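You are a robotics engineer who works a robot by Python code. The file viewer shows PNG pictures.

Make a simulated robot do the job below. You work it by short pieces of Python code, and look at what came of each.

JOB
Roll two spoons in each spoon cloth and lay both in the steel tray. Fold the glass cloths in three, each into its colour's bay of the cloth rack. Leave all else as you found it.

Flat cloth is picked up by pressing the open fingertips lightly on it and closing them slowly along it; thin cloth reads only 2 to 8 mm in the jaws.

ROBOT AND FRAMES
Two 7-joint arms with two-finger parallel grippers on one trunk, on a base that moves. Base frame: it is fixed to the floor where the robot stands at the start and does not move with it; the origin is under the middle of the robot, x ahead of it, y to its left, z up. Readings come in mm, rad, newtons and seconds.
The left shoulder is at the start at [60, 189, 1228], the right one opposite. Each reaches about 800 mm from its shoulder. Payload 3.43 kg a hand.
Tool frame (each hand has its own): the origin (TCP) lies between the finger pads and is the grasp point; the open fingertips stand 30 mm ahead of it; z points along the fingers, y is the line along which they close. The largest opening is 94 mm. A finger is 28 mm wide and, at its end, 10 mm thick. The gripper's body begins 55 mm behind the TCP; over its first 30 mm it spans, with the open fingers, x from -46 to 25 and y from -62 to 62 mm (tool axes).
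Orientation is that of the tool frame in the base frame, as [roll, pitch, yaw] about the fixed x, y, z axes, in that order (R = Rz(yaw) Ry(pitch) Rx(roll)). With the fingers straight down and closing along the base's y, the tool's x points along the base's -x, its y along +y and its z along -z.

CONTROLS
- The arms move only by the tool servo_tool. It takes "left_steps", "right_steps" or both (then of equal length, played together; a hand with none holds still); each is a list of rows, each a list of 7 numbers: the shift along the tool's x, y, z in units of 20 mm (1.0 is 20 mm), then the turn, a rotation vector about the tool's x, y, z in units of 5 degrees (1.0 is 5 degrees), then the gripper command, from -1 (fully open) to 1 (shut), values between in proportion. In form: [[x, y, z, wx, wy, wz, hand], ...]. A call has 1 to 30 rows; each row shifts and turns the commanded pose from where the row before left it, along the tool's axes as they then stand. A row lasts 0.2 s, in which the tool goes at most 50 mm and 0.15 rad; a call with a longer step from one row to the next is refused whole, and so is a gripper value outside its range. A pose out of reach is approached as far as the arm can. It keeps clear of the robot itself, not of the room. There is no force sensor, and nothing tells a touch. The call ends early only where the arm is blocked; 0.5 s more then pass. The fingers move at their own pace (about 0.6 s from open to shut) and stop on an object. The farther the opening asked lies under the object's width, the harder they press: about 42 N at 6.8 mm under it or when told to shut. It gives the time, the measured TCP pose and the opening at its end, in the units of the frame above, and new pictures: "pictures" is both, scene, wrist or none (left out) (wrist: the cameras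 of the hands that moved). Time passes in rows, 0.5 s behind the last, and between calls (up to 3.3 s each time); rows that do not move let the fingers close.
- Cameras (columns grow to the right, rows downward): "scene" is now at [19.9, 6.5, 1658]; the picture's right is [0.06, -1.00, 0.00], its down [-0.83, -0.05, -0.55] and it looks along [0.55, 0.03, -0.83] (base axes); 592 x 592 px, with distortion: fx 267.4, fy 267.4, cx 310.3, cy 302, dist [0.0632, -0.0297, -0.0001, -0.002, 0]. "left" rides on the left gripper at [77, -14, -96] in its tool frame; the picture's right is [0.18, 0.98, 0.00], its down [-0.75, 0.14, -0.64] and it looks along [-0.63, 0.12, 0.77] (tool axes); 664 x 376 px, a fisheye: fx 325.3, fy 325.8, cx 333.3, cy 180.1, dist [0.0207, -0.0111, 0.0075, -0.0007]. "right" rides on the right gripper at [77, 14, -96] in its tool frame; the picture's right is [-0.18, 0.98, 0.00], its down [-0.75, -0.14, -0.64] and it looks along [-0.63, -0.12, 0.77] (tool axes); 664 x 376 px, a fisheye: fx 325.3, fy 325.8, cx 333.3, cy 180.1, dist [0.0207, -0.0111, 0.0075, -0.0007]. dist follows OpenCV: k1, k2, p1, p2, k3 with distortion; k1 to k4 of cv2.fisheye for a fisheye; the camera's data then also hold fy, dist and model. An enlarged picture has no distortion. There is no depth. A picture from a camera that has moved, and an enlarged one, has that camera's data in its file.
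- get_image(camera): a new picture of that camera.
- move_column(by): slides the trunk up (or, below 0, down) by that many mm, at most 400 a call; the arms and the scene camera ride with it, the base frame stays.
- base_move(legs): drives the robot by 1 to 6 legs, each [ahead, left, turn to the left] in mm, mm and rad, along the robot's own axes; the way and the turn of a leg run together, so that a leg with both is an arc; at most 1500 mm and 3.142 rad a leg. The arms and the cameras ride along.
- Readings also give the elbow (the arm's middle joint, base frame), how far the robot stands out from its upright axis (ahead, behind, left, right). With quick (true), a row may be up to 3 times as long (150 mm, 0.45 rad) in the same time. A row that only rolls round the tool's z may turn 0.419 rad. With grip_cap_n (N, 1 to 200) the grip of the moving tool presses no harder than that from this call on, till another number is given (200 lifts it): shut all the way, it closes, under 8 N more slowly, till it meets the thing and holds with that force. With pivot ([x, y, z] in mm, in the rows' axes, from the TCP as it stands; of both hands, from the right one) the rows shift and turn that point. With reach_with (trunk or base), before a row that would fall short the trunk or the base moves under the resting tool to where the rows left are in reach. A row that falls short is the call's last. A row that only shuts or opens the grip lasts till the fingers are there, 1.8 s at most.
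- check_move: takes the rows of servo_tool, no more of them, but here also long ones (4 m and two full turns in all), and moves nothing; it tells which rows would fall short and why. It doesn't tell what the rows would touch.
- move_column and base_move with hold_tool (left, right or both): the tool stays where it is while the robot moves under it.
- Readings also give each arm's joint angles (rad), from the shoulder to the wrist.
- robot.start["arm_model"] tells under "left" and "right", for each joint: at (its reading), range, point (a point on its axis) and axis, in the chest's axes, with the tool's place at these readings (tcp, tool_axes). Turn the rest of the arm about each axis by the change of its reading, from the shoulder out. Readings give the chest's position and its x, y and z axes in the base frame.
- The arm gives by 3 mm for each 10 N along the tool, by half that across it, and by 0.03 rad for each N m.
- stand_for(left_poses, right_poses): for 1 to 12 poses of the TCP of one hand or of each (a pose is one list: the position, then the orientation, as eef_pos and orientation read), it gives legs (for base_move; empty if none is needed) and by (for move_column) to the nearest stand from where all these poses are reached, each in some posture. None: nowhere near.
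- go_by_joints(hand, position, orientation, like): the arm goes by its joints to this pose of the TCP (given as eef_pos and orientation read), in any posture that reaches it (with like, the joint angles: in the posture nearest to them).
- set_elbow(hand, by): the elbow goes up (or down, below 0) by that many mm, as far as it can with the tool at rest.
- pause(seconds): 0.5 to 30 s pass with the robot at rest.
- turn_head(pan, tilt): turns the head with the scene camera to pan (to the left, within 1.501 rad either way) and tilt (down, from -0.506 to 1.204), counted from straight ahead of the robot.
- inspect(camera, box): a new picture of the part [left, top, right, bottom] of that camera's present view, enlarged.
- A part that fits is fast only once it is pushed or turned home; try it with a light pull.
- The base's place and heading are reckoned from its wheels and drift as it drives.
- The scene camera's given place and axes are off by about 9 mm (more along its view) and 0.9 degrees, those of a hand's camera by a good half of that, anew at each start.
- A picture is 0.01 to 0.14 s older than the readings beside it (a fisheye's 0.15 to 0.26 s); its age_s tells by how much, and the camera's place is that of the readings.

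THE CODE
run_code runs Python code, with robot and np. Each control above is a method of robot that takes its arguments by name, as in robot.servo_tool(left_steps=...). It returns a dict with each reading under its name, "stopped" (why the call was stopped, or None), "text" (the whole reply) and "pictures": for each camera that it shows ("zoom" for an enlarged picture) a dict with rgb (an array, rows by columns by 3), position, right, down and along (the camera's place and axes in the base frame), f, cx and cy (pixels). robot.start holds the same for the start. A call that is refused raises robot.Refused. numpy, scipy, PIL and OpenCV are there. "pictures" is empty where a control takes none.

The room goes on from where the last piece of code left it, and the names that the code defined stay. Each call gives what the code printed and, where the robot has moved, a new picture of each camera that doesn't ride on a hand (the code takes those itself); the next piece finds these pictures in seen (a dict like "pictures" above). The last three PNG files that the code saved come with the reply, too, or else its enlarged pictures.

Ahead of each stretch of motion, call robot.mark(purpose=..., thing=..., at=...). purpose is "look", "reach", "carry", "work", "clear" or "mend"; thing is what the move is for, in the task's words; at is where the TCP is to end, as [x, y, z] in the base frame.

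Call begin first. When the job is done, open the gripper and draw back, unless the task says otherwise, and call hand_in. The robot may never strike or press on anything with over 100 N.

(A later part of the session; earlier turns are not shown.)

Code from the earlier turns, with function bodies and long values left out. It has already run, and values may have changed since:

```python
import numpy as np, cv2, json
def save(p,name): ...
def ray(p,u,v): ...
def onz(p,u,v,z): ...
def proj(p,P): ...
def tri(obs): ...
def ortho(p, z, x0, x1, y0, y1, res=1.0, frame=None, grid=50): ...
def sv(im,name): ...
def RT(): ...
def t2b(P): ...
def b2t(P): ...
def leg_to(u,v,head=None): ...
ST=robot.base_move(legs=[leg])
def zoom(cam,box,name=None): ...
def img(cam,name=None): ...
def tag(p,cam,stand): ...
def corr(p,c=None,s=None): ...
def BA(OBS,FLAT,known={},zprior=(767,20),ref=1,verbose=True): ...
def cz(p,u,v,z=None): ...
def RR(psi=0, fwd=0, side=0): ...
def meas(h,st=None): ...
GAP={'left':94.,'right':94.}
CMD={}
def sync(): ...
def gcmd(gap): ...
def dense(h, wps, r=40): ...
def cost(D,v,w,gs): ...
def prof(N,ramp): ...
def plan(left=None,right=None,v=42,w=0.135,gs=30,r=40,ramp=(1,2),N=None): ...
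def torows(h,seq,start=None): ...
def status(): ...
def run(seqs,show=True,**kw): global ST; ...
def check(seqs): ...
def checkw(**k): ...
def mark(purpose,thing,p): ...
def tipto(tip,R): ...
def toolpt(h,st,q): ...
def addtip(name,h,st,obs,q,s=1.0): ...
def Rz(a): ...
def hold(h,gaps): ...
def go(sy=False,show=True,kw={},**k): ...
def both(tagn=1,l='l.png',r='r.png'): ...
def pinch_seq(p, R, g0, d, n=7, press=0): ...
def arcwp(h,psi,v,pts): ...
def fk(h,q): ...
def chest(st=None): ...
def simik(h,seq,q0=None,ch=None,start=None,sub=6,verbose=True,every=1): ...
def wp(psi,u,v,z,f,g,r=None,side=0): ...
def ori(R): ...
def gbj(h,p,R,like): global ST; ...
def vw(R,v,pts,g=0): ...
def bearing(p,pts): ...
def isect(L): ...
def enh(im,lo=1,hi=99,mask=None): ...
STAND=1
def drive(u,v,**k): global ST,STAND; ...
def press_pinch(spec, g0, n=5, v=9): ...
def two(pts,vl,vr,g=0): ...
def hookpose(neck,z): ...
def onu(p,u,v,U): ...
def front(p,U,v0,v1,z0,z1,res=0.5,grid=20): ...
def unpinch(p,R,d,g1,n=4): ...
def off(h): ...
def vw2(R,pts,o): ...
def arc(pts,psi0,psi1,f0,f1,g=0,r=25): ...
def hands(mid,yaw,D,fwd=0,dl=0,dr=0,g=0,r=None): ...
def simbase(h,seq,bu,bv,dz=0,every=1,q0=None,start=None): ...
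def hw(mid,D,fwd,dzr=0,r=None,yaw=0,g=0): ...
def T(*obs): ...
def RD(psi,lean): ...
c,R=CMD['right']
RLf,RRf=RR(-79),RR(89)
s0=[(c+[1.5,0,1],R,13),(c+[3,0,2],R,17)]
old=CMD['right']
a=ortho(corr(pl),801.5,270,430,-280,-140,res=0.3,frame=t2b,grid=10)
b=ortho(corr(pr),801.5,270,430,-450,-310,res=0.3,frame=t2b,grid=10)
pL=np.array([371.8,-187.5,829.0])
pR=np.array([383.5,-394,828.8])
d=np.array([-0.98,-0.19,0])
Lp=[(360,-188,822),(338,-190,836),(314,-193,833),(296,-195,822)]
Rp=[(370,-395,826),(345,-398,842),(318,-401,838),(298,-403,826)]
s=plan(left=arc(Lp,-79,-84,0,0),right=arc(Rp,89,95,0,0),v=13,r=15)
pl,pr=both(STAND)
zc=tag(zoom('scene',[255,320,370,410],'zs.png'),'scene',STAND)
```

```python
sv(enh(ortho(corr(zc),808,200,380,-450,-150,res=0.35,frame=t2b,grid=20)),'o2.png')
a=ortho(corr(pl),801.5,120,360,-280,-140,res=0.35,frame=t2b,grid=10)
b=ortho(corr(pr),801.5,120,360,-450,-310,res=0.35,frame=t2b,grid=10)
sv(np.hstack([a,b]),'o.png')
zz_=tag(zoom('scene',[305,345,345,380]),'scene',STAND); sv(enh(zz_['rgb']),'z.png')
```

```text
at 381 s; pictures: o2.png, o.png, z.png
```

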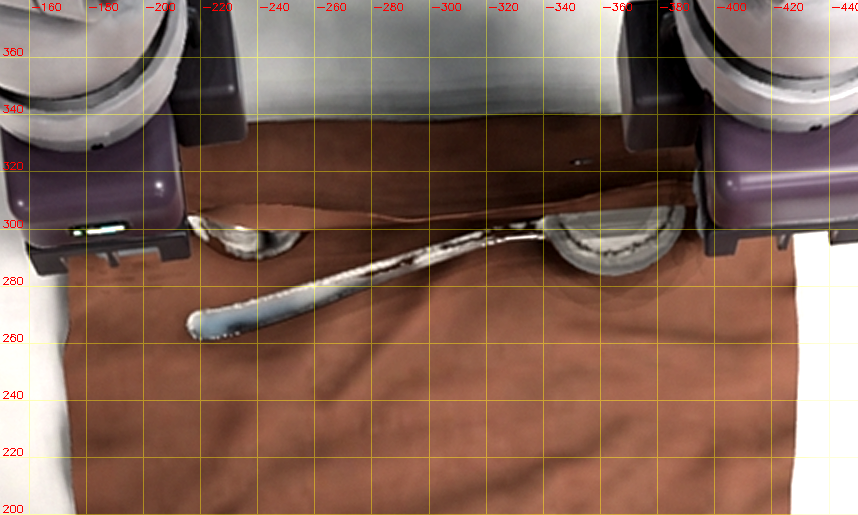

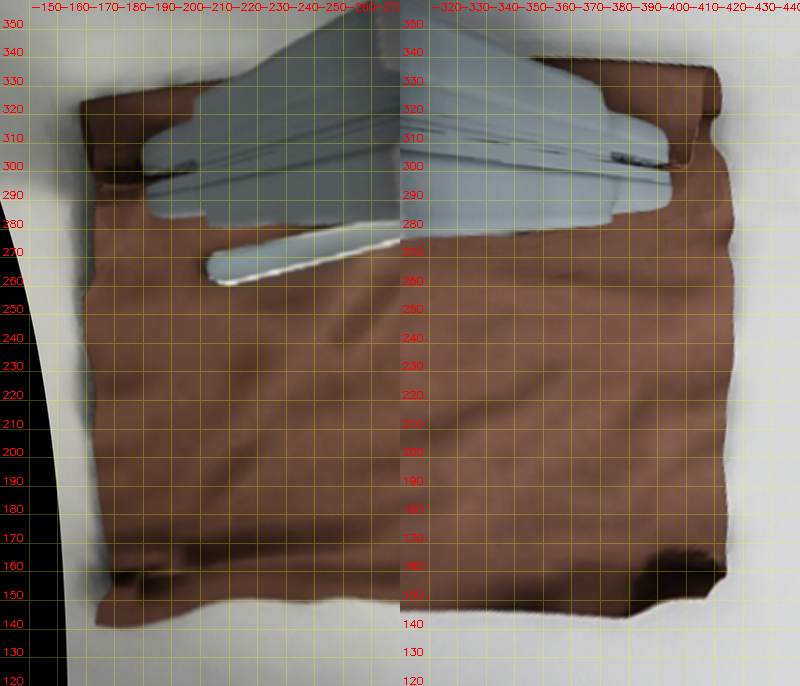

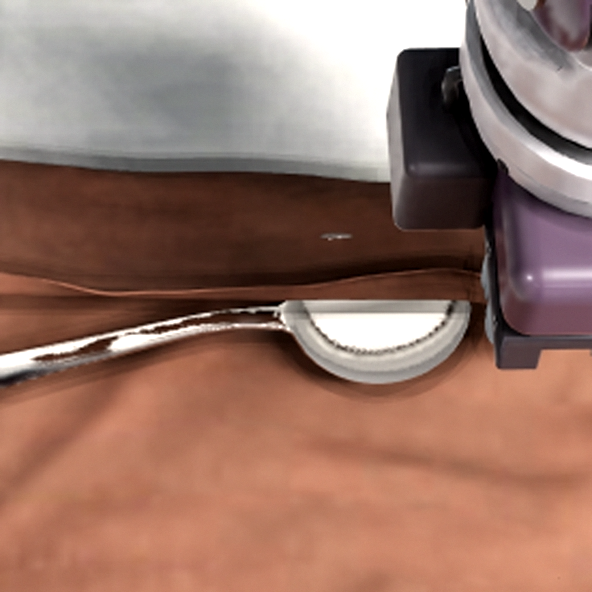

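```python
RLt,RRt=RR(-88),RR(91)
qL=np.array([163,-200,829.2]);qR=np.array([160,-392,829.2])
s=plan(left=[([286,-196,842],None,0,5),([280,-196,872],None,20,20),(qL+[10,0,42],RLt,22,20),(qL,RLt,22)],right=[([288,-404,845],None,0,5),([282,-404,875],None,20,20),(qR+[10,0,42],RRt,22,20),(qR,RRt,22)],v=24)
for h in s: 
    q=simik(h,s[h],every=3)
    p,R,pts,ax_=fk(h,q[-1]); cp,cR=chest(); print(np.round(pts@cR.T+cp))
r=check(s)
```

```text
l 0 [288.0, -196.0, 845.0] [-0.26, 0.76, 0.74, 1.69, -0.01, -0.06, -1.21] 
l 3 [242.0, -197.0, 872.0] [-0.31, 0.61, 0.81, 1.88, -0.0, -0.16, -1.19] 
l 6 [179.0, -200.0, 868.0] [-0.43, 0.58, 0.93, 1.98, -0.0, -0.36, -1.12] 
l 9 [163.0, -200.0, 829.0] [-0.47, 0.72, 0.99, 1.87, -0.0, -0.44, -1.08] 
[[   8. -125. 1131.]
 [   8. -125. 1231.]
 [ 102. -171. 1350.]
 [ 239. -237. 1293.]
 [ 234. -235. 1200.]
 [ 163. -200. 1034.]
 [ 163. -200.  964.]]
r 0 [291.0, -404.0, 848.0] [-0.33, 0.66, 0.9, 1.57, -0.09, 0.01, -1.23] 
r 3 [242.0, -400.0, 874.0] [-0.41, 0.35, 1.2, 1.58, -0.1, 0.01, -1.11] 
r 6 [177.0, -393.0, 869.0] [-0.58, 0.02, 1.62, 1.49, -0.08, 0.01, -0.92] 
r 9 [160.0, -392.0, 829.0] [-0.63, 0.22, 1.64, 1.39, 0.01, -0.1, -0.95] 
[[  14. -503. 1131.]
 [  14. -503. 1231.]
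 [  42. -482. 1385.]
 [ 155. -396. 1307.]
 [ 175. -381. 1217.]
 [ 160. -392. 1034.]
 [ 160. -392.  964.]]
10 rows: every row is in reach
at 381 s; pictures: scene
```

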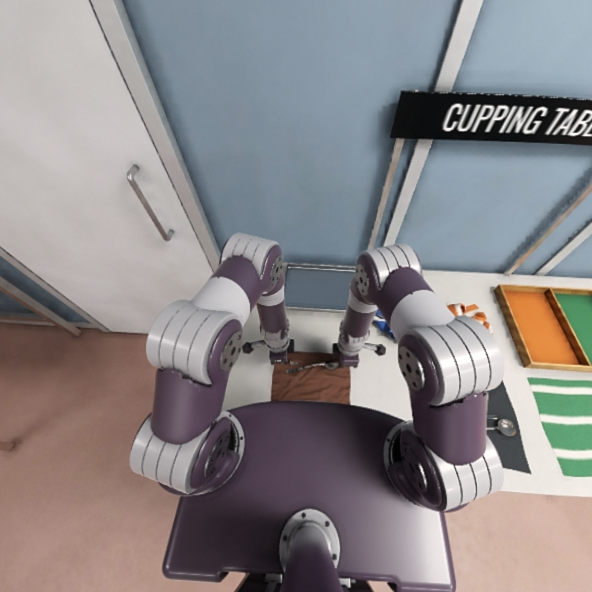

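```python
qL=np.array([156,-186,829.2]);qR=np.array([159,-408,829.2])
mark('work','brown spoon cloth',[288,-404,845])
cl,Rl0=CMD['left'];cr,Rr0=CMD['right']
s0={'left':[(np.array([290,-196,847.]),Rl0,0),(np.array([286,-196,842.]),Rl0,0),(np.array([283,-196,842.]),Rl0,12),(np.array([281,-196,844.]),Rl0,18)],
    'right':[(np.array([292,-403.5,850.]),Rr0,0),(np.array([288,-404,845.]),Rr0,0),(np.array([285,-404,845.]),Rr0,12),(np.array([283,-404,847.]),Rr0,18)]}
ok=run(s0,show=False)
mark('reach','brown spoon cloth',qR+[0,0,20])
s=plan(left=[([276,-192,876],None,20,20),(qL+[15,0,44],RLt,24,20),(qL+[0,0,22],RLt,24)],right=[([278,-407,879],None,20,20),(qR+[15,0,44],RRt,24,20),(qR+[0,0,22],RRt,24)],v=28)
ok=run(s)
print(b2t(ST['left_elbow']),b2t(ST['right_elbow']))
pl,pr=both(STAND)
a=ortho(corr(pl),802,120,360,-280,-140,res=0.35,frame=t2b,grid=10)
b=ortho(corr(pr),802,120,360,-450,-310,res=0.35,frame=t2b,grid=10)
sv(np.hstack([a,b]),'o.png')
```

```text
left at [ 155.5 -186.   851.3] err [-0.5 -0.   0.1] rot err [ 0.  -0.  -0.1] gap 23.9 q [-0.42, 0.63, 1.04, 1.94, 0.01, -0.46, -1.14]
right at [ 158.  -408.6  851.1] err [-1.  -0.6 -0.1] rot err [ 0.2 -0.1 -0. ] gap 23.4 q [-0.56, 0.63, 1.01, 1.92, -0.0, -0.42, -1.01]
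t 384.9 stopped None base [ -50.8 -314.4] chest z 1236.0 out [362.0, 258.0, 275.0, 279.0]
[ 237.1 -220.6 1315.9] [ 223.5 -367.8 1318. ]
at 385 s; pictures: scene, l.png, r.png, o.png
```

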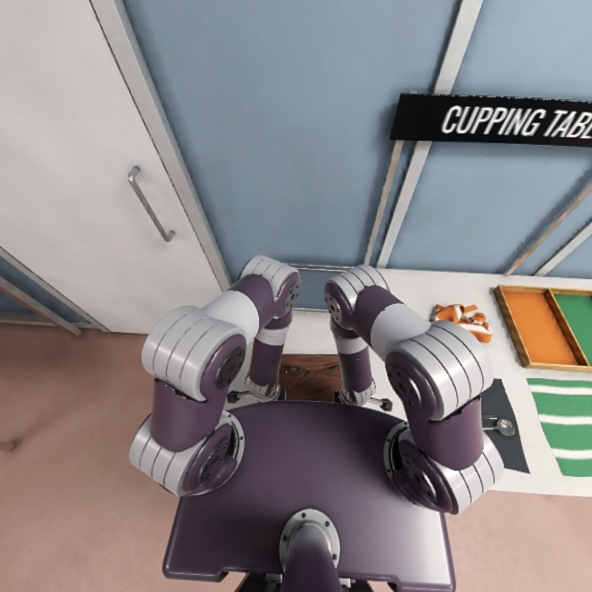

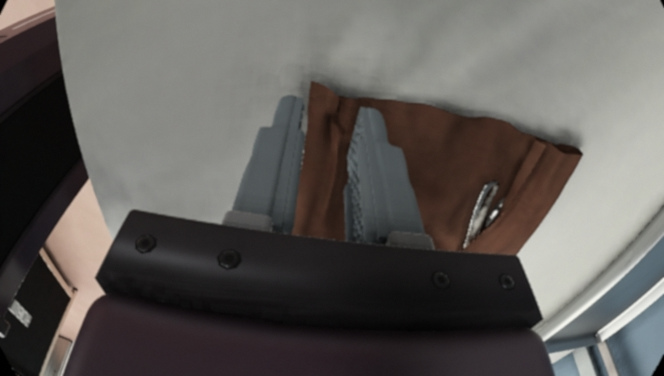

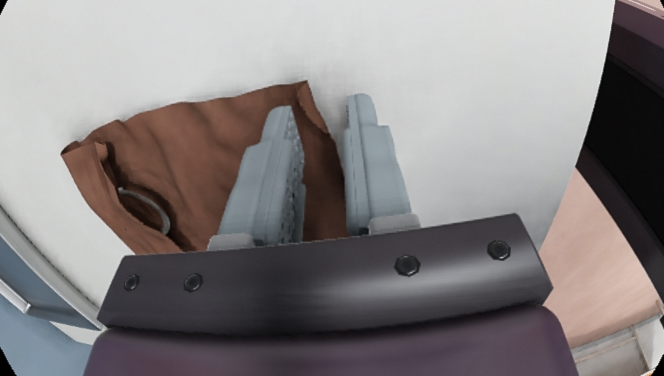

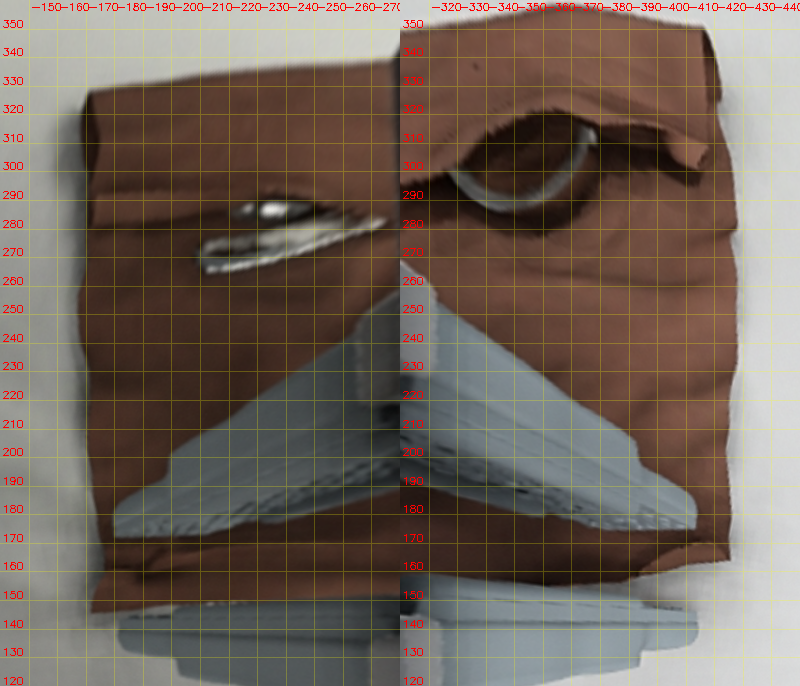

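```python
qL=np.array([160,-189,829.0]);qR=np.array([167.5,-406,829.0])
mark('reach','brown spoon cloth',qR)
ok=press_pinch({'left':(qL,RLt,[1,0,0]),'right':(qR,RRt,[1,0,0])},22,n=5,v=8)
pl,pr=both(STAND)
```

```text
left at [ 167.6 -188.7  831.4] err [-1.4  0.3  2.4] rot err [-0.1  0.1 -0.2] gap 5.4 q [-0.4, 0.71, 1.02, 1.84, 0.0, -0.43, -1.15]
right at [ 175.8 -405.4  831.8] err [-0.7  0.6  2.8] rot err [0.1 0.2 0.1] gap 1.7 q [-0.51, 0.71, 0.99, 1.82, -0.0, -0.38, -1.06]
t 392.9 stopped None base [ -50.8 -314.4] chest z 1236.0 out [368.0, 258.0, 275.0, 278.0]
at 393 s; pictures: scene, l.png, r.png
```

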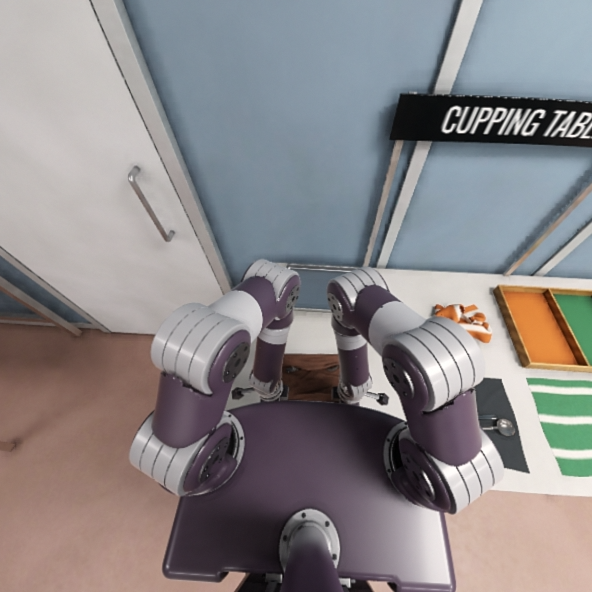

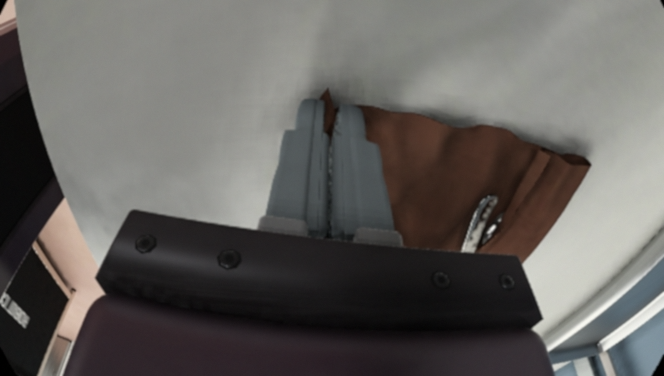

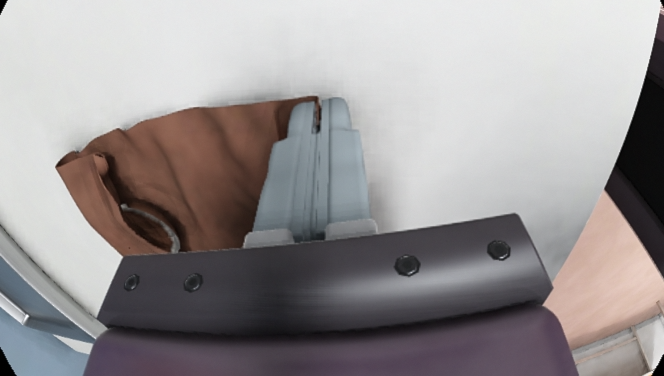

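```python
Lp=[(190,-188,845),(235,-186,876),(285,-184,873),(325,-183,845),(349,-182,812)]
Rp=[(198,-405,847),(245,-404,880),(295,-403,877),(336,-402,848),(362,-401,814)]
s=plan(left=arc(Lp,-88,-87,0,0),right=arc(Rp,91,93,0,0),v=22,r=25,ramp=(1,3))
for h in s: simik(h,s[h],every=3)
mark('work','brown spoon cloth',[362,-401,844])
ok=run(s)
pl,pr=both(STAND)
zc=tag(zoom('scene',[255,310,370,400],'zs.png'),'scene',STAND)
```

```text
l 0 [173.0, -189.0, 838.0] [-0.38, 0.69, 1.01, 1.85, -0.0, -0.41, -1.16] 
l 3 [207.0, -187.0, 887.0] [-0.32, 0.53, 0.9, 1.96, -0.01, -0.24, -1.22] 
l 6 [263.0, -185.0, 904.0] [-0.25, 0.53, 0.78, 1.88, -0.02, -0.05, -1.27] 
l 9 [317.0, -183.0, 880.0] [-0.2, 0.87, 0.39, 1.89, -0.17, -0.01, -1.16] 
l 12 [346.0, -182.0, 846.0] [-0.18, 1.3, -0.21, 2.05, -0.32, -0.0, -1.03] 
l 13 [349.0, -182.0, 842.0] [-0.18, 1.32, -0.22, 2.03, -0.1, 0.0, -1.25] 
r 0 [181.0, -406.0, 838.0] [-0.5, 0.69, 0.98, 1.83, 0.0, -0.36, -1.07] 
r 3 [215.0, -405.0, 889.0] [-0.43, 0.53, 0.87, 1.93, 0.0, -0.19, -1.15] 
r 6 [273.0, -403.0, 908.0] [-0.35, 0.56, 0.71, 1.88, 0.06, -0.01, -1.3] 
r 9 [328.0, -402.0, 883.0] [-0.29, 1.14, -0.14, 2.14, 0.19, -0.0, -1.5] 
r 12 [359.0, -401.0, 848.0] [-0.27, 1.31, -0.23, 2.0, -0.01, 0.06, -1.33] 
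r 13 [362.0, -401.0, 844.0] [-0.27, 1.33, -0.23, 1.98, -0.01, 0.07, -1.33] 
left at [ 348.  -181.4  840.7] err [-1.   0.6 -1.3] rot err [-0.   0.2 -0.3] gap 5.4 q [-0.18, 0.79, 0.72, 1.5, 0.0, 0.14, -1.35]
right at [ 360.  -400.3  845.7] err [-2.   0.7  1.7] rot err [-0.1 -0.   0. ] gap 1.7 q [-0.27, 0.83, 0.64, 1.49, -0.0, 0.18, -1.34]
t 396.4 stopped None base [ -50.8 -314.4] chest z 1224.4 out [459.0, 258.0, 265.0, 269.0]
at 396 s; pictures: scene, l.png, r.png, zs.png
```

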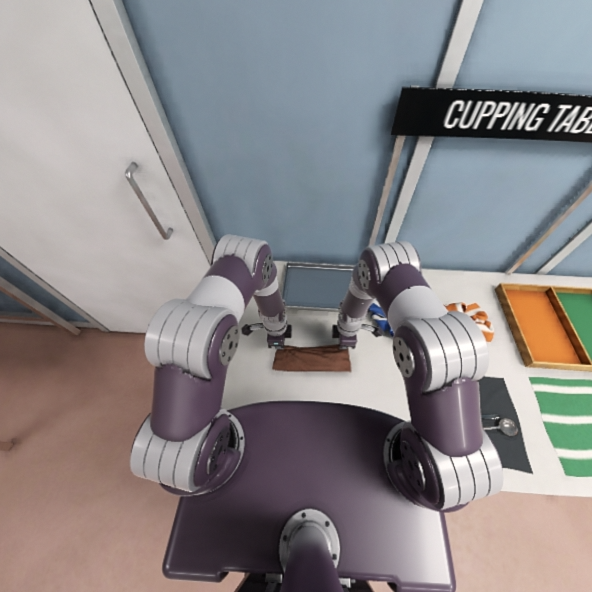

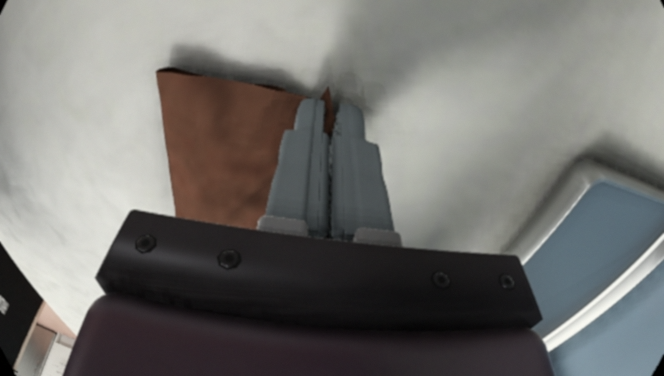

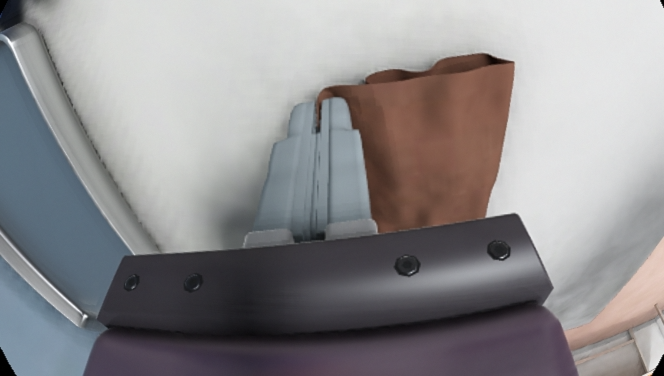

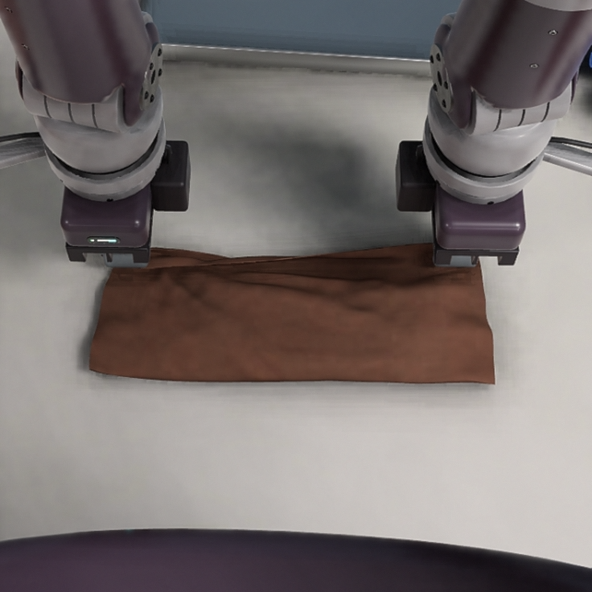

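```python
sv(enh(ortho(corr(zc),805,230,400,-450,-150,res=0.35,frame=t2b,grid=20)),'o2.png')
a=ortho(corr(pl),804,230,400,-280,-140,res=0.35,frame=t2b,grid=10)
b=ortho(corr(pr),804,230,400,-450,-310,res=0.35,frame=t2b,grid=10)
sv(np.hstack([a,b]),'o.png')
```

```text
at 396 s; pictures: o2.png, o.png
```

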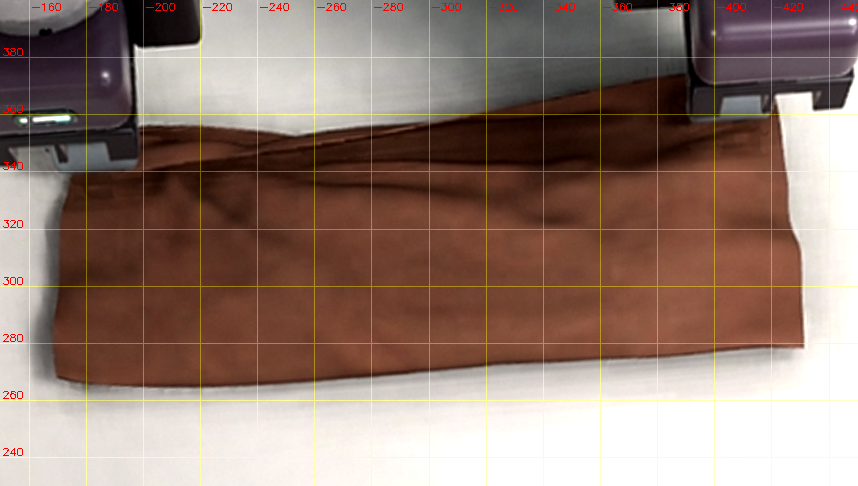

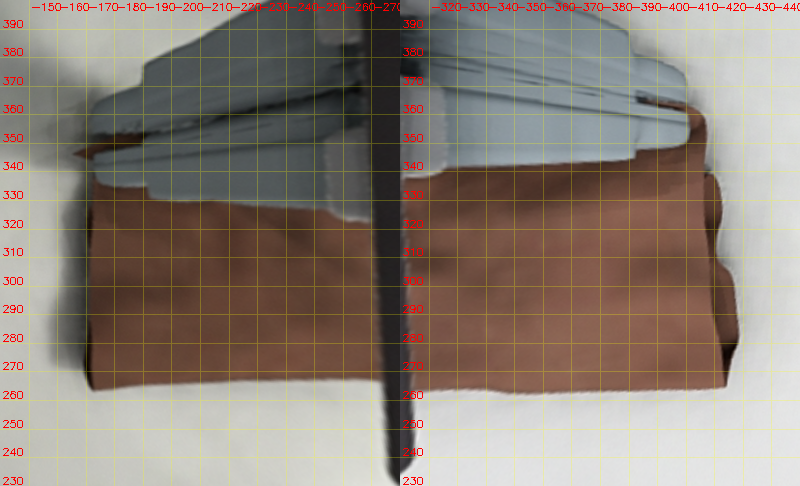

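```python
cl,Rl0=CMD['left'];cr,Rr0=CMD['right']
mark('work','brown spoon cloth',[372,-401,838])
s0={'left':[(cl+[4,0,-2],Rl0,0),(cl+[8,0,-4],Rl0,0),(cl+[11,0,-4],Rl0,13),(cl+[15,0,-2],Rl0,20)],
    'right':[(cr+[6,0,-3],Rr0,0),(cr+[12,0,-6],Rr0,0),(cr+[16,0,-6],Rr0,12),(cr+[20,0,-4],Rr0,19)]}
ok=run(s0,show=False)
RLe,RRe=RR(-89),RR(92)
eL=np.array([299,-181,829.5]);eR=np.array([305,-412,829.5])
mark('reach','brown spoon roll',eR+[0,0,30])
s=plan(left=[(cl+[16,0,34],None,22,18),(eL+[12,0,48],RLe,36,15),(eL+[0,0,34],RLe,36)],right=[(cr+[21,0,32],None,22,18),(eR+[12,0,48],RRe,36,15),(eR+[0,0,34],RRe,36)],v=22)
ok=run(s)
pl,pr=both(STAND)
zc=tag(zoom('scene',[255,310,370,400]),'scene',STAND)
sv(enh(ortho(corr(zc),805,230,420,-450,-150,res=0.35,frame=t2b,grid=20)),'o2.png')
a=ortho(corr(pl),805,230,420,-280,-140,res=0.35,frame=t2b,grid=10)
b=ortho(corr(pr),805,230,420,-450,-310,res=0.35,frame=t2b,grid=10)
sv(np.hstack([a,b]),'o.png')
```

```text
left at [ 299.1 -181.9  862.9] err [ 0.1 -0.9 -0.6] rot err [-0.1 -0.3  0.2] gap 36.0 q [-0.21, 0.64, 0.81, 1.69, 0.0, 0.01, -1.36]
right at [ 303.2 -413.5  864.7] err [-1.8 -1.5  1.2] rot err [ 0.1 -0.1  0.2] gap 35.5 q [-0.28, 0.66, 0.75, 1.7, 0.0, 0.02, -1.31]
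t 399.7 stopped None base [ -50.8 -314.4] chest z 1224.8 out [407.0, 258.0, 267.0, 270.0]
at 400 s; pictures: scene, r.png, o2.png, o.png
```

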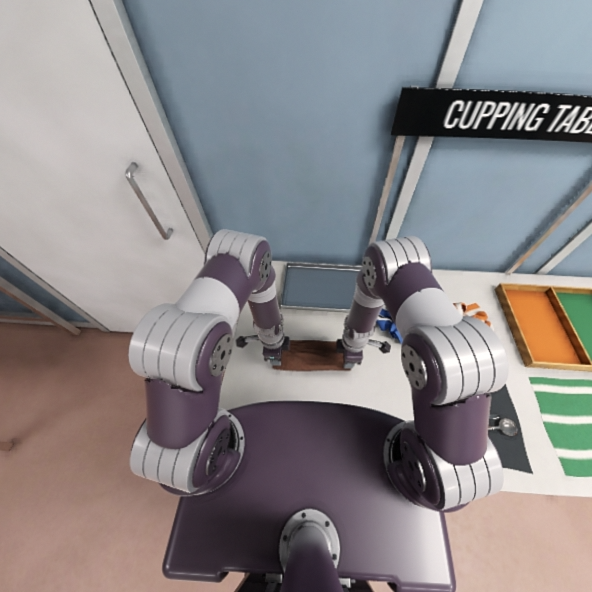

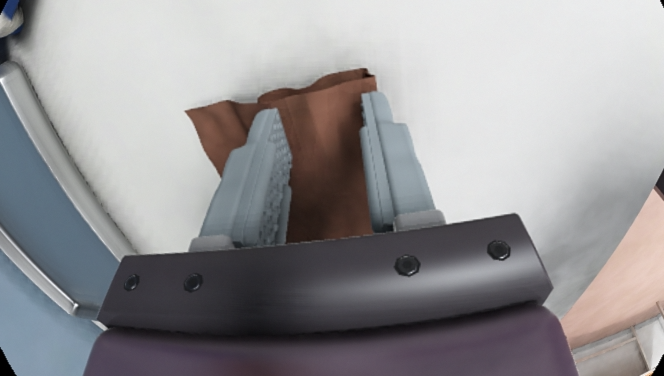

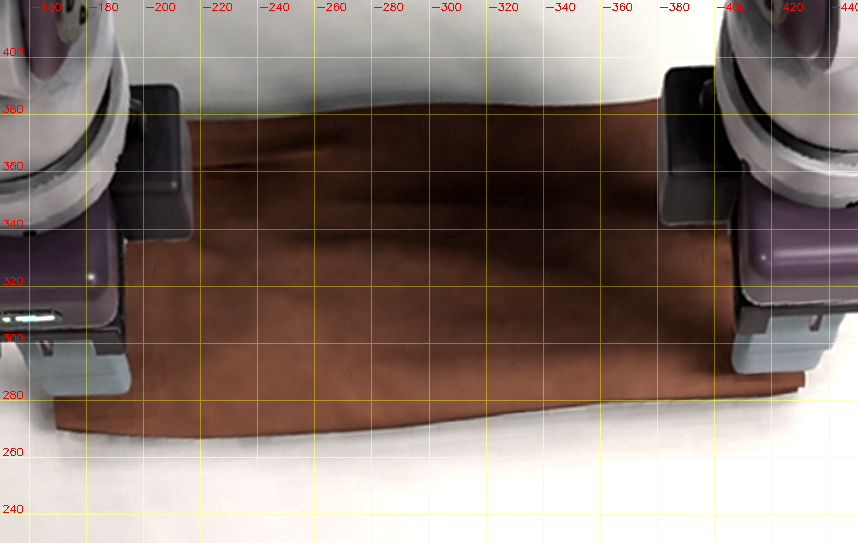

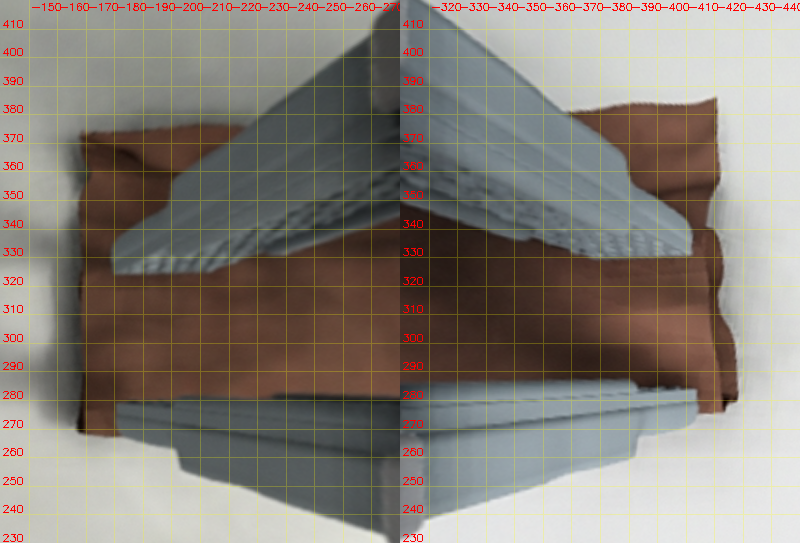

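```python
eL=np.array([298,-180,830.6]);eR=np.array([309,-410.5,830.3])
mark('reach','brown spoon roll',eR)
s=plan(left=[(eL+[0,0,10],RLe,36,5),(eL,RLe,36)],right=[(eR+[0,0,10],RRe,36,5),(eR,RRe,36)],v=8,ramp=(0,2))
ok=run(s)
pl,pr=both(STAND)
```

```text
left at [ 297.6 -180.7  831.9] err [-0.4 -0.7  1.3] rot err [-0.1 -0.1 -0.2] gap 36.0 q [-0.21, 0.74, 0.82, 1.6, -0.01, -0.03, -1.35]
right at [ 309.1 -409.3  833.1] err [0.1 1.2 2.8] rot err [ 0.1 -0.2  0.2] gap 35.5 q [-0.29, 0.78, 0.76, 1.6, -0.0, -0.0, -1.31]
t 401.2 stopped None base [ -50.8 -314.4] chest z 1224.8 out [415.0, 258.0, 266.0, 270.0]
at 401 s; pictures: scene, l.png, r.png
```

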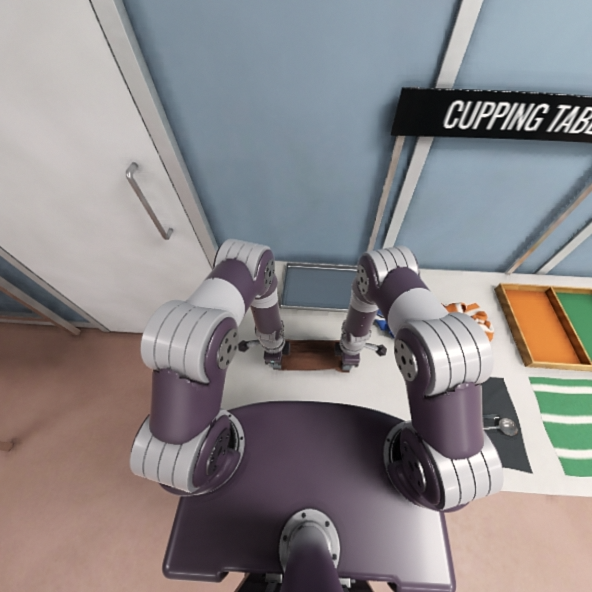

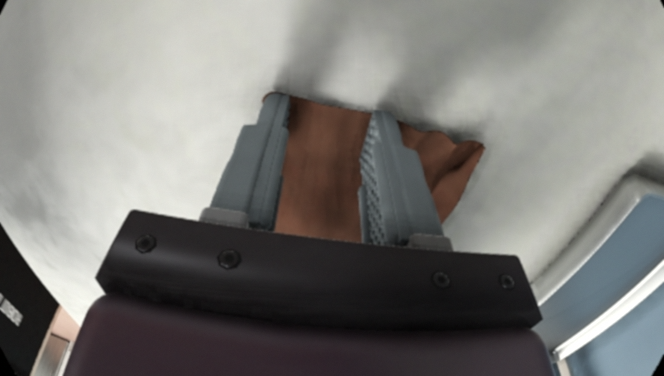

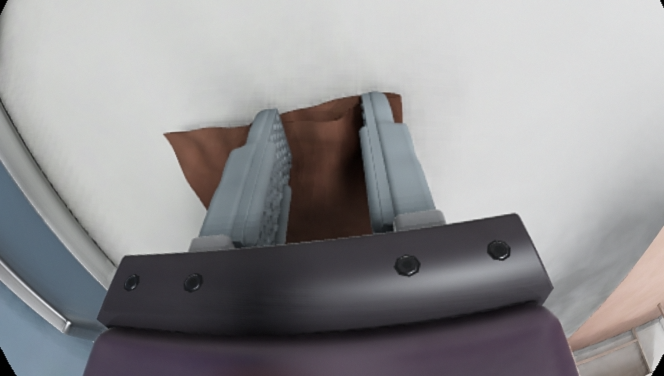

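```python
n=7;L=[];Rr_=[]
for i in range(1,n+1):
    f=i/n
    L.append((eL+[0,-4*f,-1.0],RLe,36*(1-f))); Rr_.append((eR+[0,3*f,0.3],RRe,36*(1-f)))
L.append(L[-1]);Rr_.append(Rr_[-1])
ok=run({'left':L,'right':Rr_})
zl=zoom('left',[230,50,440,260],'zl.png'); zr=zoom('right',[210,50,420,260],'zr.png')
zc=tag(zoom('scene',[255,310,370,400],'zs.png'),'scene',STAND)
mid=(CMD['left'][0]+CMD['right'][0])/2; D=np.linalg.norm(CMD['left'][0]-CMD['right'][0]); print(mid,D)
for f in (18,22):
    l,r_=hands([648-30*np.sin(np.radians(f)),-330,812+30*np.cos(np.radians(f))],0,D,fwd=f)
    checkw(left=[l[:2]],right=[r_[:2]])
```

```text
left at [ 297.7 -184.9  833. ] err [-0.3 -0.9  3.4] rot err [-0.2 -0.2 -0.2] gap 2.6 q [-0.22, 0.78, 0.76, 1.64, -0.03, -0.04, -1.32]
right at [ 305.9 -409.2  831.7] err [-3.1 -1.7  1.1] rot err [ 0.1 -0.3 -0. ] gap 5.6 q [-0.29, 0.76, 0.81, 1.56, 0.01, 0.01, -1.31]
t 413.6 stopped None base [ -50.8 -314.4] chest z 1224.4 out [413.0, 258.0, 267.0, 270.0]
[ 303.5 -295.8  830.1] 223.77276420511947
left hand would fall short: row 1 (row 1: the arm is stretched; short by 14.0 mm and 0.017 rad; the last pose is in reach with the trunk moved by -50.0 mm; with reach_with the robot looks for a place from which the rows are in reach)
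every row is in reach
at 415 s; pictures: scene, zl.png, zr.png, zs.png
```

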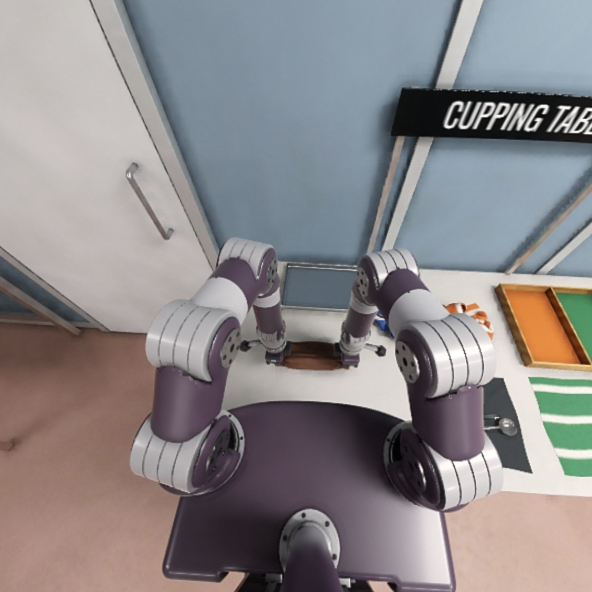

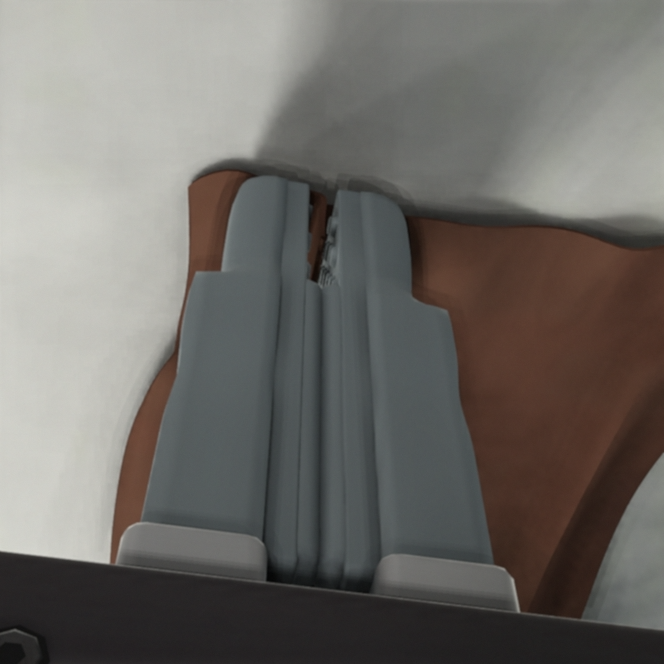

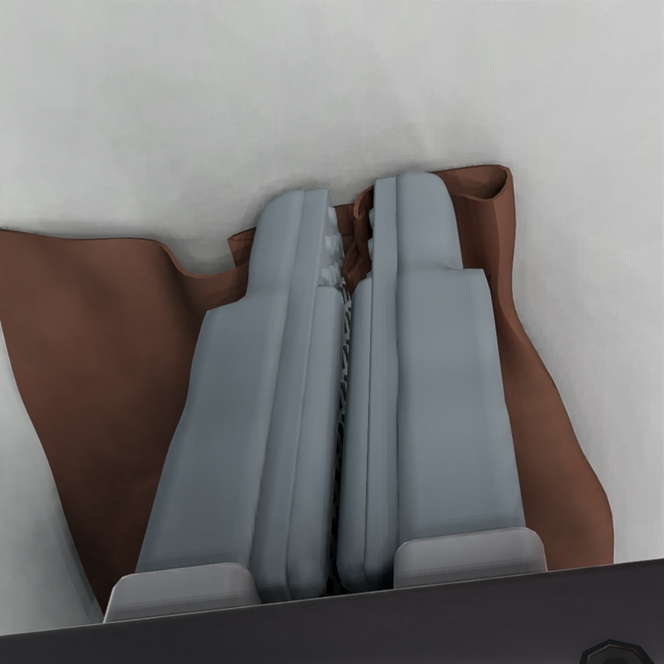

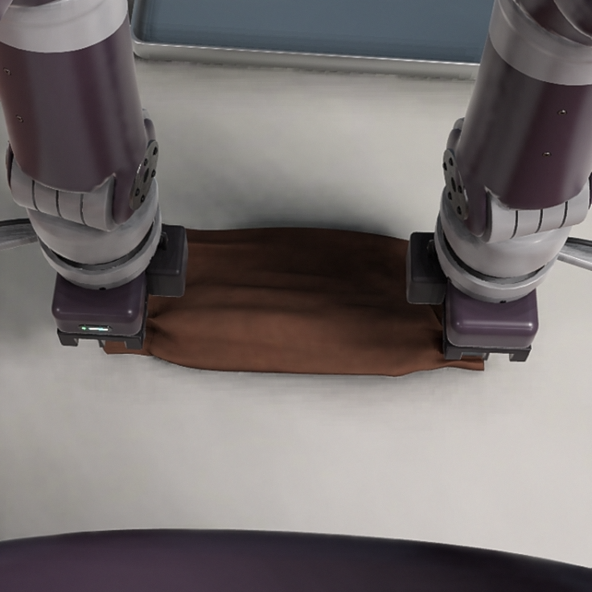

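```python
zr=tag(zoom('right',[290,85,350,155]),'right',STAND); sv(np.clip((zr['rgb'].astype(float)/255)**0.7*255,0,255).astype(np.uint8),'zr.png')
zl=tag(zoom('left',[300,85,360,155]),'left',STAND); sv(np.clip((zl['rgb'].astype(float)/255)**0.6*255,0,255).astype(np.uint8),'zl.png')
zr0=tag(zoom('right',[210,50,420,260]),'right',STAND)
def intool(p,u,v,h,x=14):
    q=corr(p); P,R=meas(h); o=R.T@(b2t(q['position'])-P); d=R.T@(RT().T@ray(q,u,v)); return o+d*(x-o[0])/d[0]
for uv in [(328,190),(377,180),(340,290),(357,280),(205,312),(490,270)]: print(uv,intool(zr0,*uv,'right',14),intool(zr0,*uv,'right',12))
```

```text
(328, 190) [14.  -4.8 28. ] [12.  -5.5 32.2]
(377, 180) [14.   2.6 28.6] [12.   2.1 32.8]
(340, 290) [14.  -1.8 -0.3] [12.  -2.4  3. ]
(357, 280) [14.   0.3  1.4] [12.  -0.2  4.8]
(205, 312) [ 14.  -19.3  -0.5] [ 12.  -20.5   2.7]
(490, 270) [14.  17.  -1.1] [12.  17.   2.2]
at 418 s; pictures: zr.png, zl.png
```

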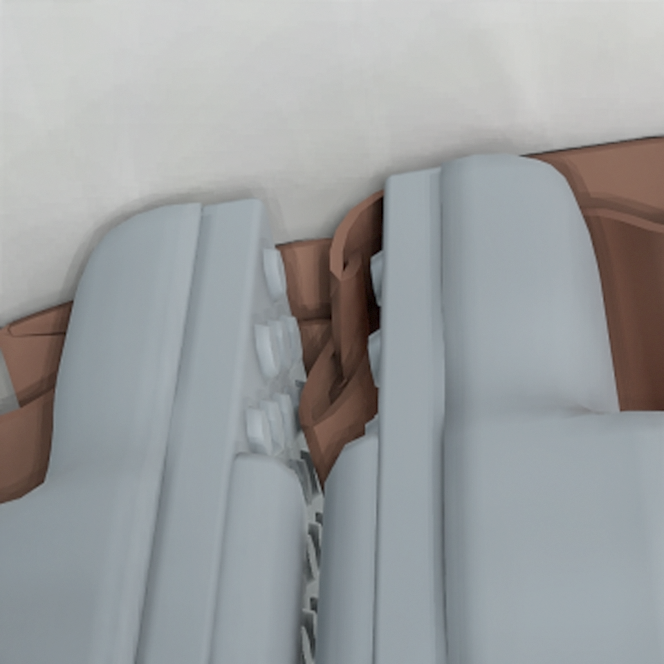

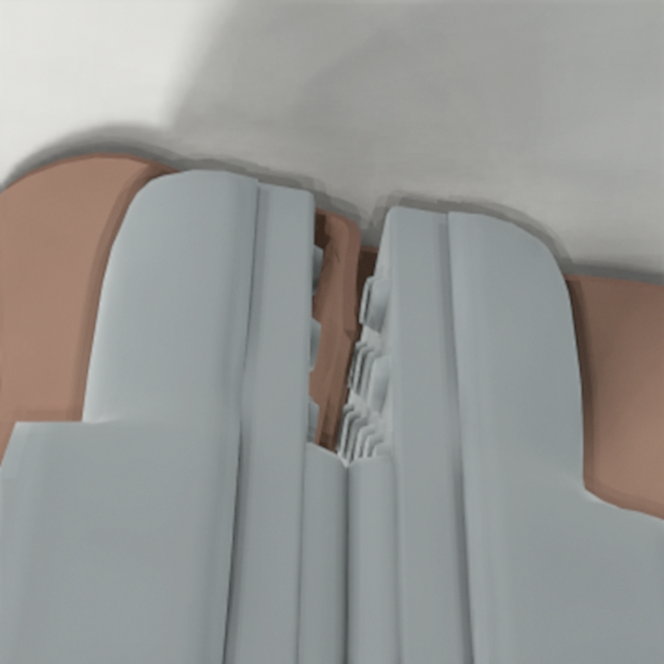

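```python
cl,cr=CMD['left'][0],CMD['right'][0]
mark('carry','brown spoon roll',cr+[10,0,30])
s=plan(left=[(cl+[12,-2,32],RR(-90),0)],right=[(cr+[2,1,30],RR(90),0)],v=10,ramp=(1,1))
ok=run(s)
zr1=tag(zoom('right',[250,60,390,200]),'right',STAND); sv(np.clip((zr1['rgb'].astype(float)/255)**0.7*255,0,255).astype(np.uint8),'zr.png')
zl1=tag(zoom('left',[260,60,400,200]),'left',STAND); sv(np.clip((zl1['rgb'].astype(float)/255)**0.6*255,0,255).astype(np.uint8),'zl.png')
zc=tag(zoom('scene',[255,310,370,400],'zs.png'),'scene',STAND)
```

```text
left at [ 310.7 -185.9  861.1] err [ 0.7  0.1 -0.5] rot err [-0.   0.   0.4] gap 2.6 q [-0.22, 0.72, 0.7, 1.7, -0.02, 0.02, -1.35]
right at [ 310.2 -407.6  860.6] err [-0.8 -1.1  0. ] rot err [ 0.1 -0.2  0.4] gap 3.2 q [-0.3, 0.66, 0.79, 1.63, 0.02, 0.05, -1.28]
t 419.5 stopped None base [ -50.8 -314.4] chest z 1225.4 out [416.0, 258.0, 267.0, 270.0]
at 420 s; pictures: scene, zr.png, zl.png, zs.png
```

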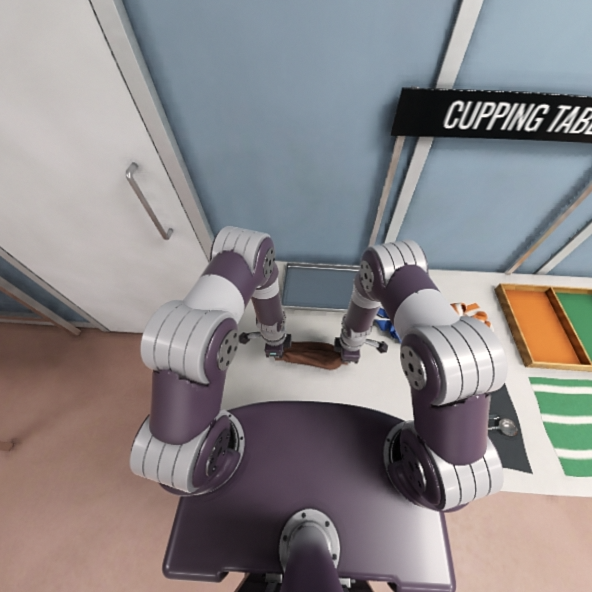

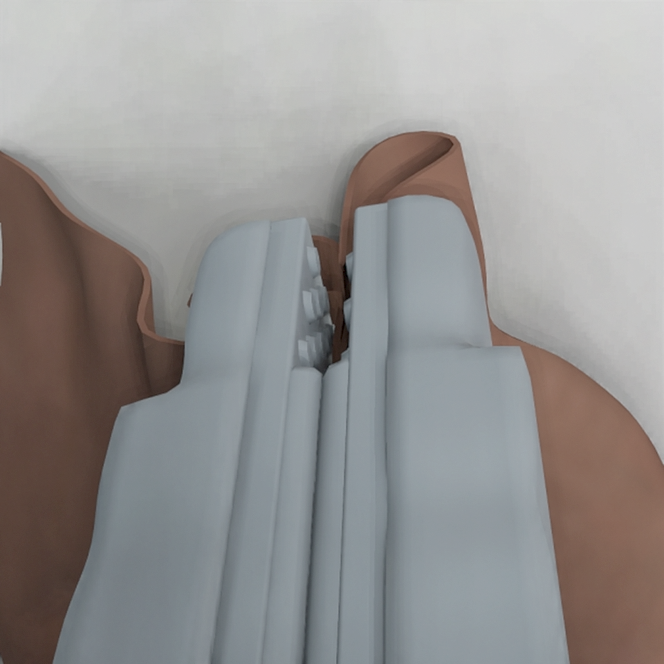

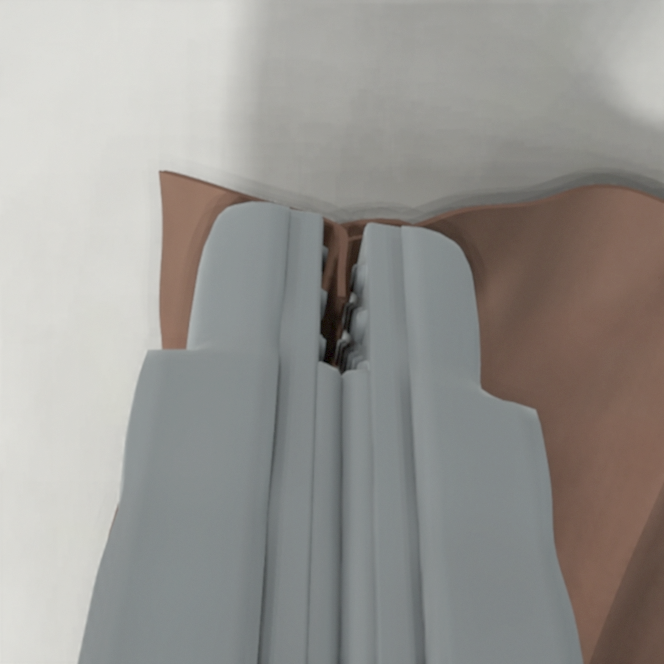

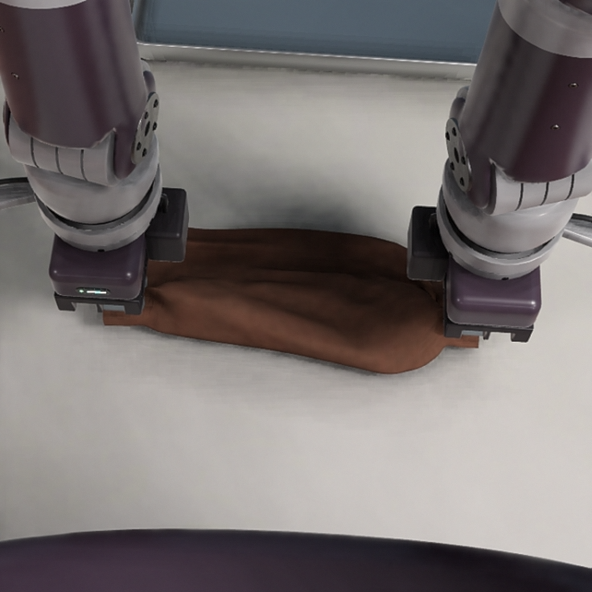

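```python
D=np.linalg.norm(CMD['left'][0]-CMD['right'][0]); print(D)
def ht(u,v,z,f,r=None,g=0,D_=None):
    D_=D if D_ is None else D_
    return wp(-90,u,v+D_/2,z,f,g,r),wp(90,u,v-D_/2,z,f,g,r)
W=[ht(365,-302,880,0,35),ht(470,-318,892,7,50),ht(585,-330,884,18,30),ht(628,-330,828,21,15),ht(648,-330,812,22.5)]
s=plan(left=[w[0] for w in W],right=[w[1] for w in W],v=30,ramp=(2,4))
for h in s: simik(h,s[h],every=2)
r=check(s)
if 'every row is in reach' in r['text']:
    mark('carry','brown spoon roll',W[-1][1][0])
    ok=run(s)
    zc=tag(zoom('scene',[258,245,368,335],'zs.png'),'scene',STAND)
    pl,pr=both(STAND)
```

```text
220.5045351007548
l 0 [317.0, -187.0, 868.0] [-0.21, 0.71, 0.67, 1.71, 0.01, 0.05, -1.39] 
l 2 [354.0, -191.0, 898.0] [-0.2, 0.69, 0.59, 1.66, 0.0, 0.21, -1.39] 
l 4 [409.0, -199.0, 915.0] [-0.2, 0.74, 0.51, 1.54, -0.03, 0.31, -1.36] 
l 6 [466.0, -207.0, 919.0] [-0.2, 0.85, 0.43, 1.37, -0.06, 0.38, -1.33] 
l 8 [523.0, -214.0, 917.0] [-0.2, 0.98, 0.36, 1.2, -0.1, 0.4, -1.29] 
l 10 [578.0, -219.0, 904.0] [-0.2, 1.16, 0.27, 0.98, -0.14, 0.42, -1.27] 
l 12 [612.0, -220.0, 864.0] [-0.19, 1.43, 0.15, 0.72, -0.13, 0.48, -1.29] 
l 14 [632.0, -220.0, 843.0] [-0.19, 1.67, 0.01, 0.49, -0.11, 0.59, -1.32] 
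l 15 [637.0, -220.0, 840.0] [-0.18, 1.76, -0.06, 0.41, -0.11, 0.64, -1.33] 
r 0 [318.0, -407.0, 867.0] [-0.29, 0.67, 0.76, 1.62, -0.01, 0.09, -1.26] 
r 2 [355.0, -411.0, 898.0] [-0.25, 0.64, 0.68, 1.59, -0.0, 0.23, -1.3] 
r 4 [409.0, -419.0, 915.0] [-0.2, 0.68, 0.61, 1.48, -0.04, 0.32, -1.32] 
r 6 [466.0, -428.0, 919.0] [-0.16, 0.79, 0.53, 1.33, -0.06, 0.38, -1.34] 
r 8 [523.0, -434.0, 917.0] [-0.13, 0.91, 0.46, 1.17, -0.09, 0.38, -1.35] 
r 10 [578.0, -440.0, 904.0] [-0.11, 1.09, 0.38, 0.97, -0.11, 0.39, -1.35] 
r 12 [612.0, -440.0, 864.0] [-0.1, 1.35, 0.26, 0.74, -0.1, 0.44, -1.37] 
r 14 [632.0, -440.0, 843.0] [-0.1, 1.55, 0.14, 0.56, -0.09, 0.51, -1.39] 
r 15 [637.0, -440.0, 840.0] [-0.1, 1.6, 0.1, 0.51, -0.09, 0.53, -1.39] 
16 rows: every row is in reach
left at [ 637.2 -219.7  839.9] err [0.7 0.  0.2] rot err [ 0.1 -0.1 -0.2] gap 2.5 q [-0.19, 1.73, -0.09, 0.52, -0.12, 0.59, -1.31]
right at [ 636.  -442.6  841.4] err [-0.5 -2.4  1.7] rot err [0.1 0.1 0. ] gap 3.2 q [-0.09, 1.56, 0.14, 0.55, -0.08, 0.51, -1.4]
t 424.2 stopped None base [ -50.8 -314.4] chest z 1224.9 out [712.0, 258.0, 265.0, 260.0]
at 425 s; pictures: scene, zs.png, l.png, r.png
```

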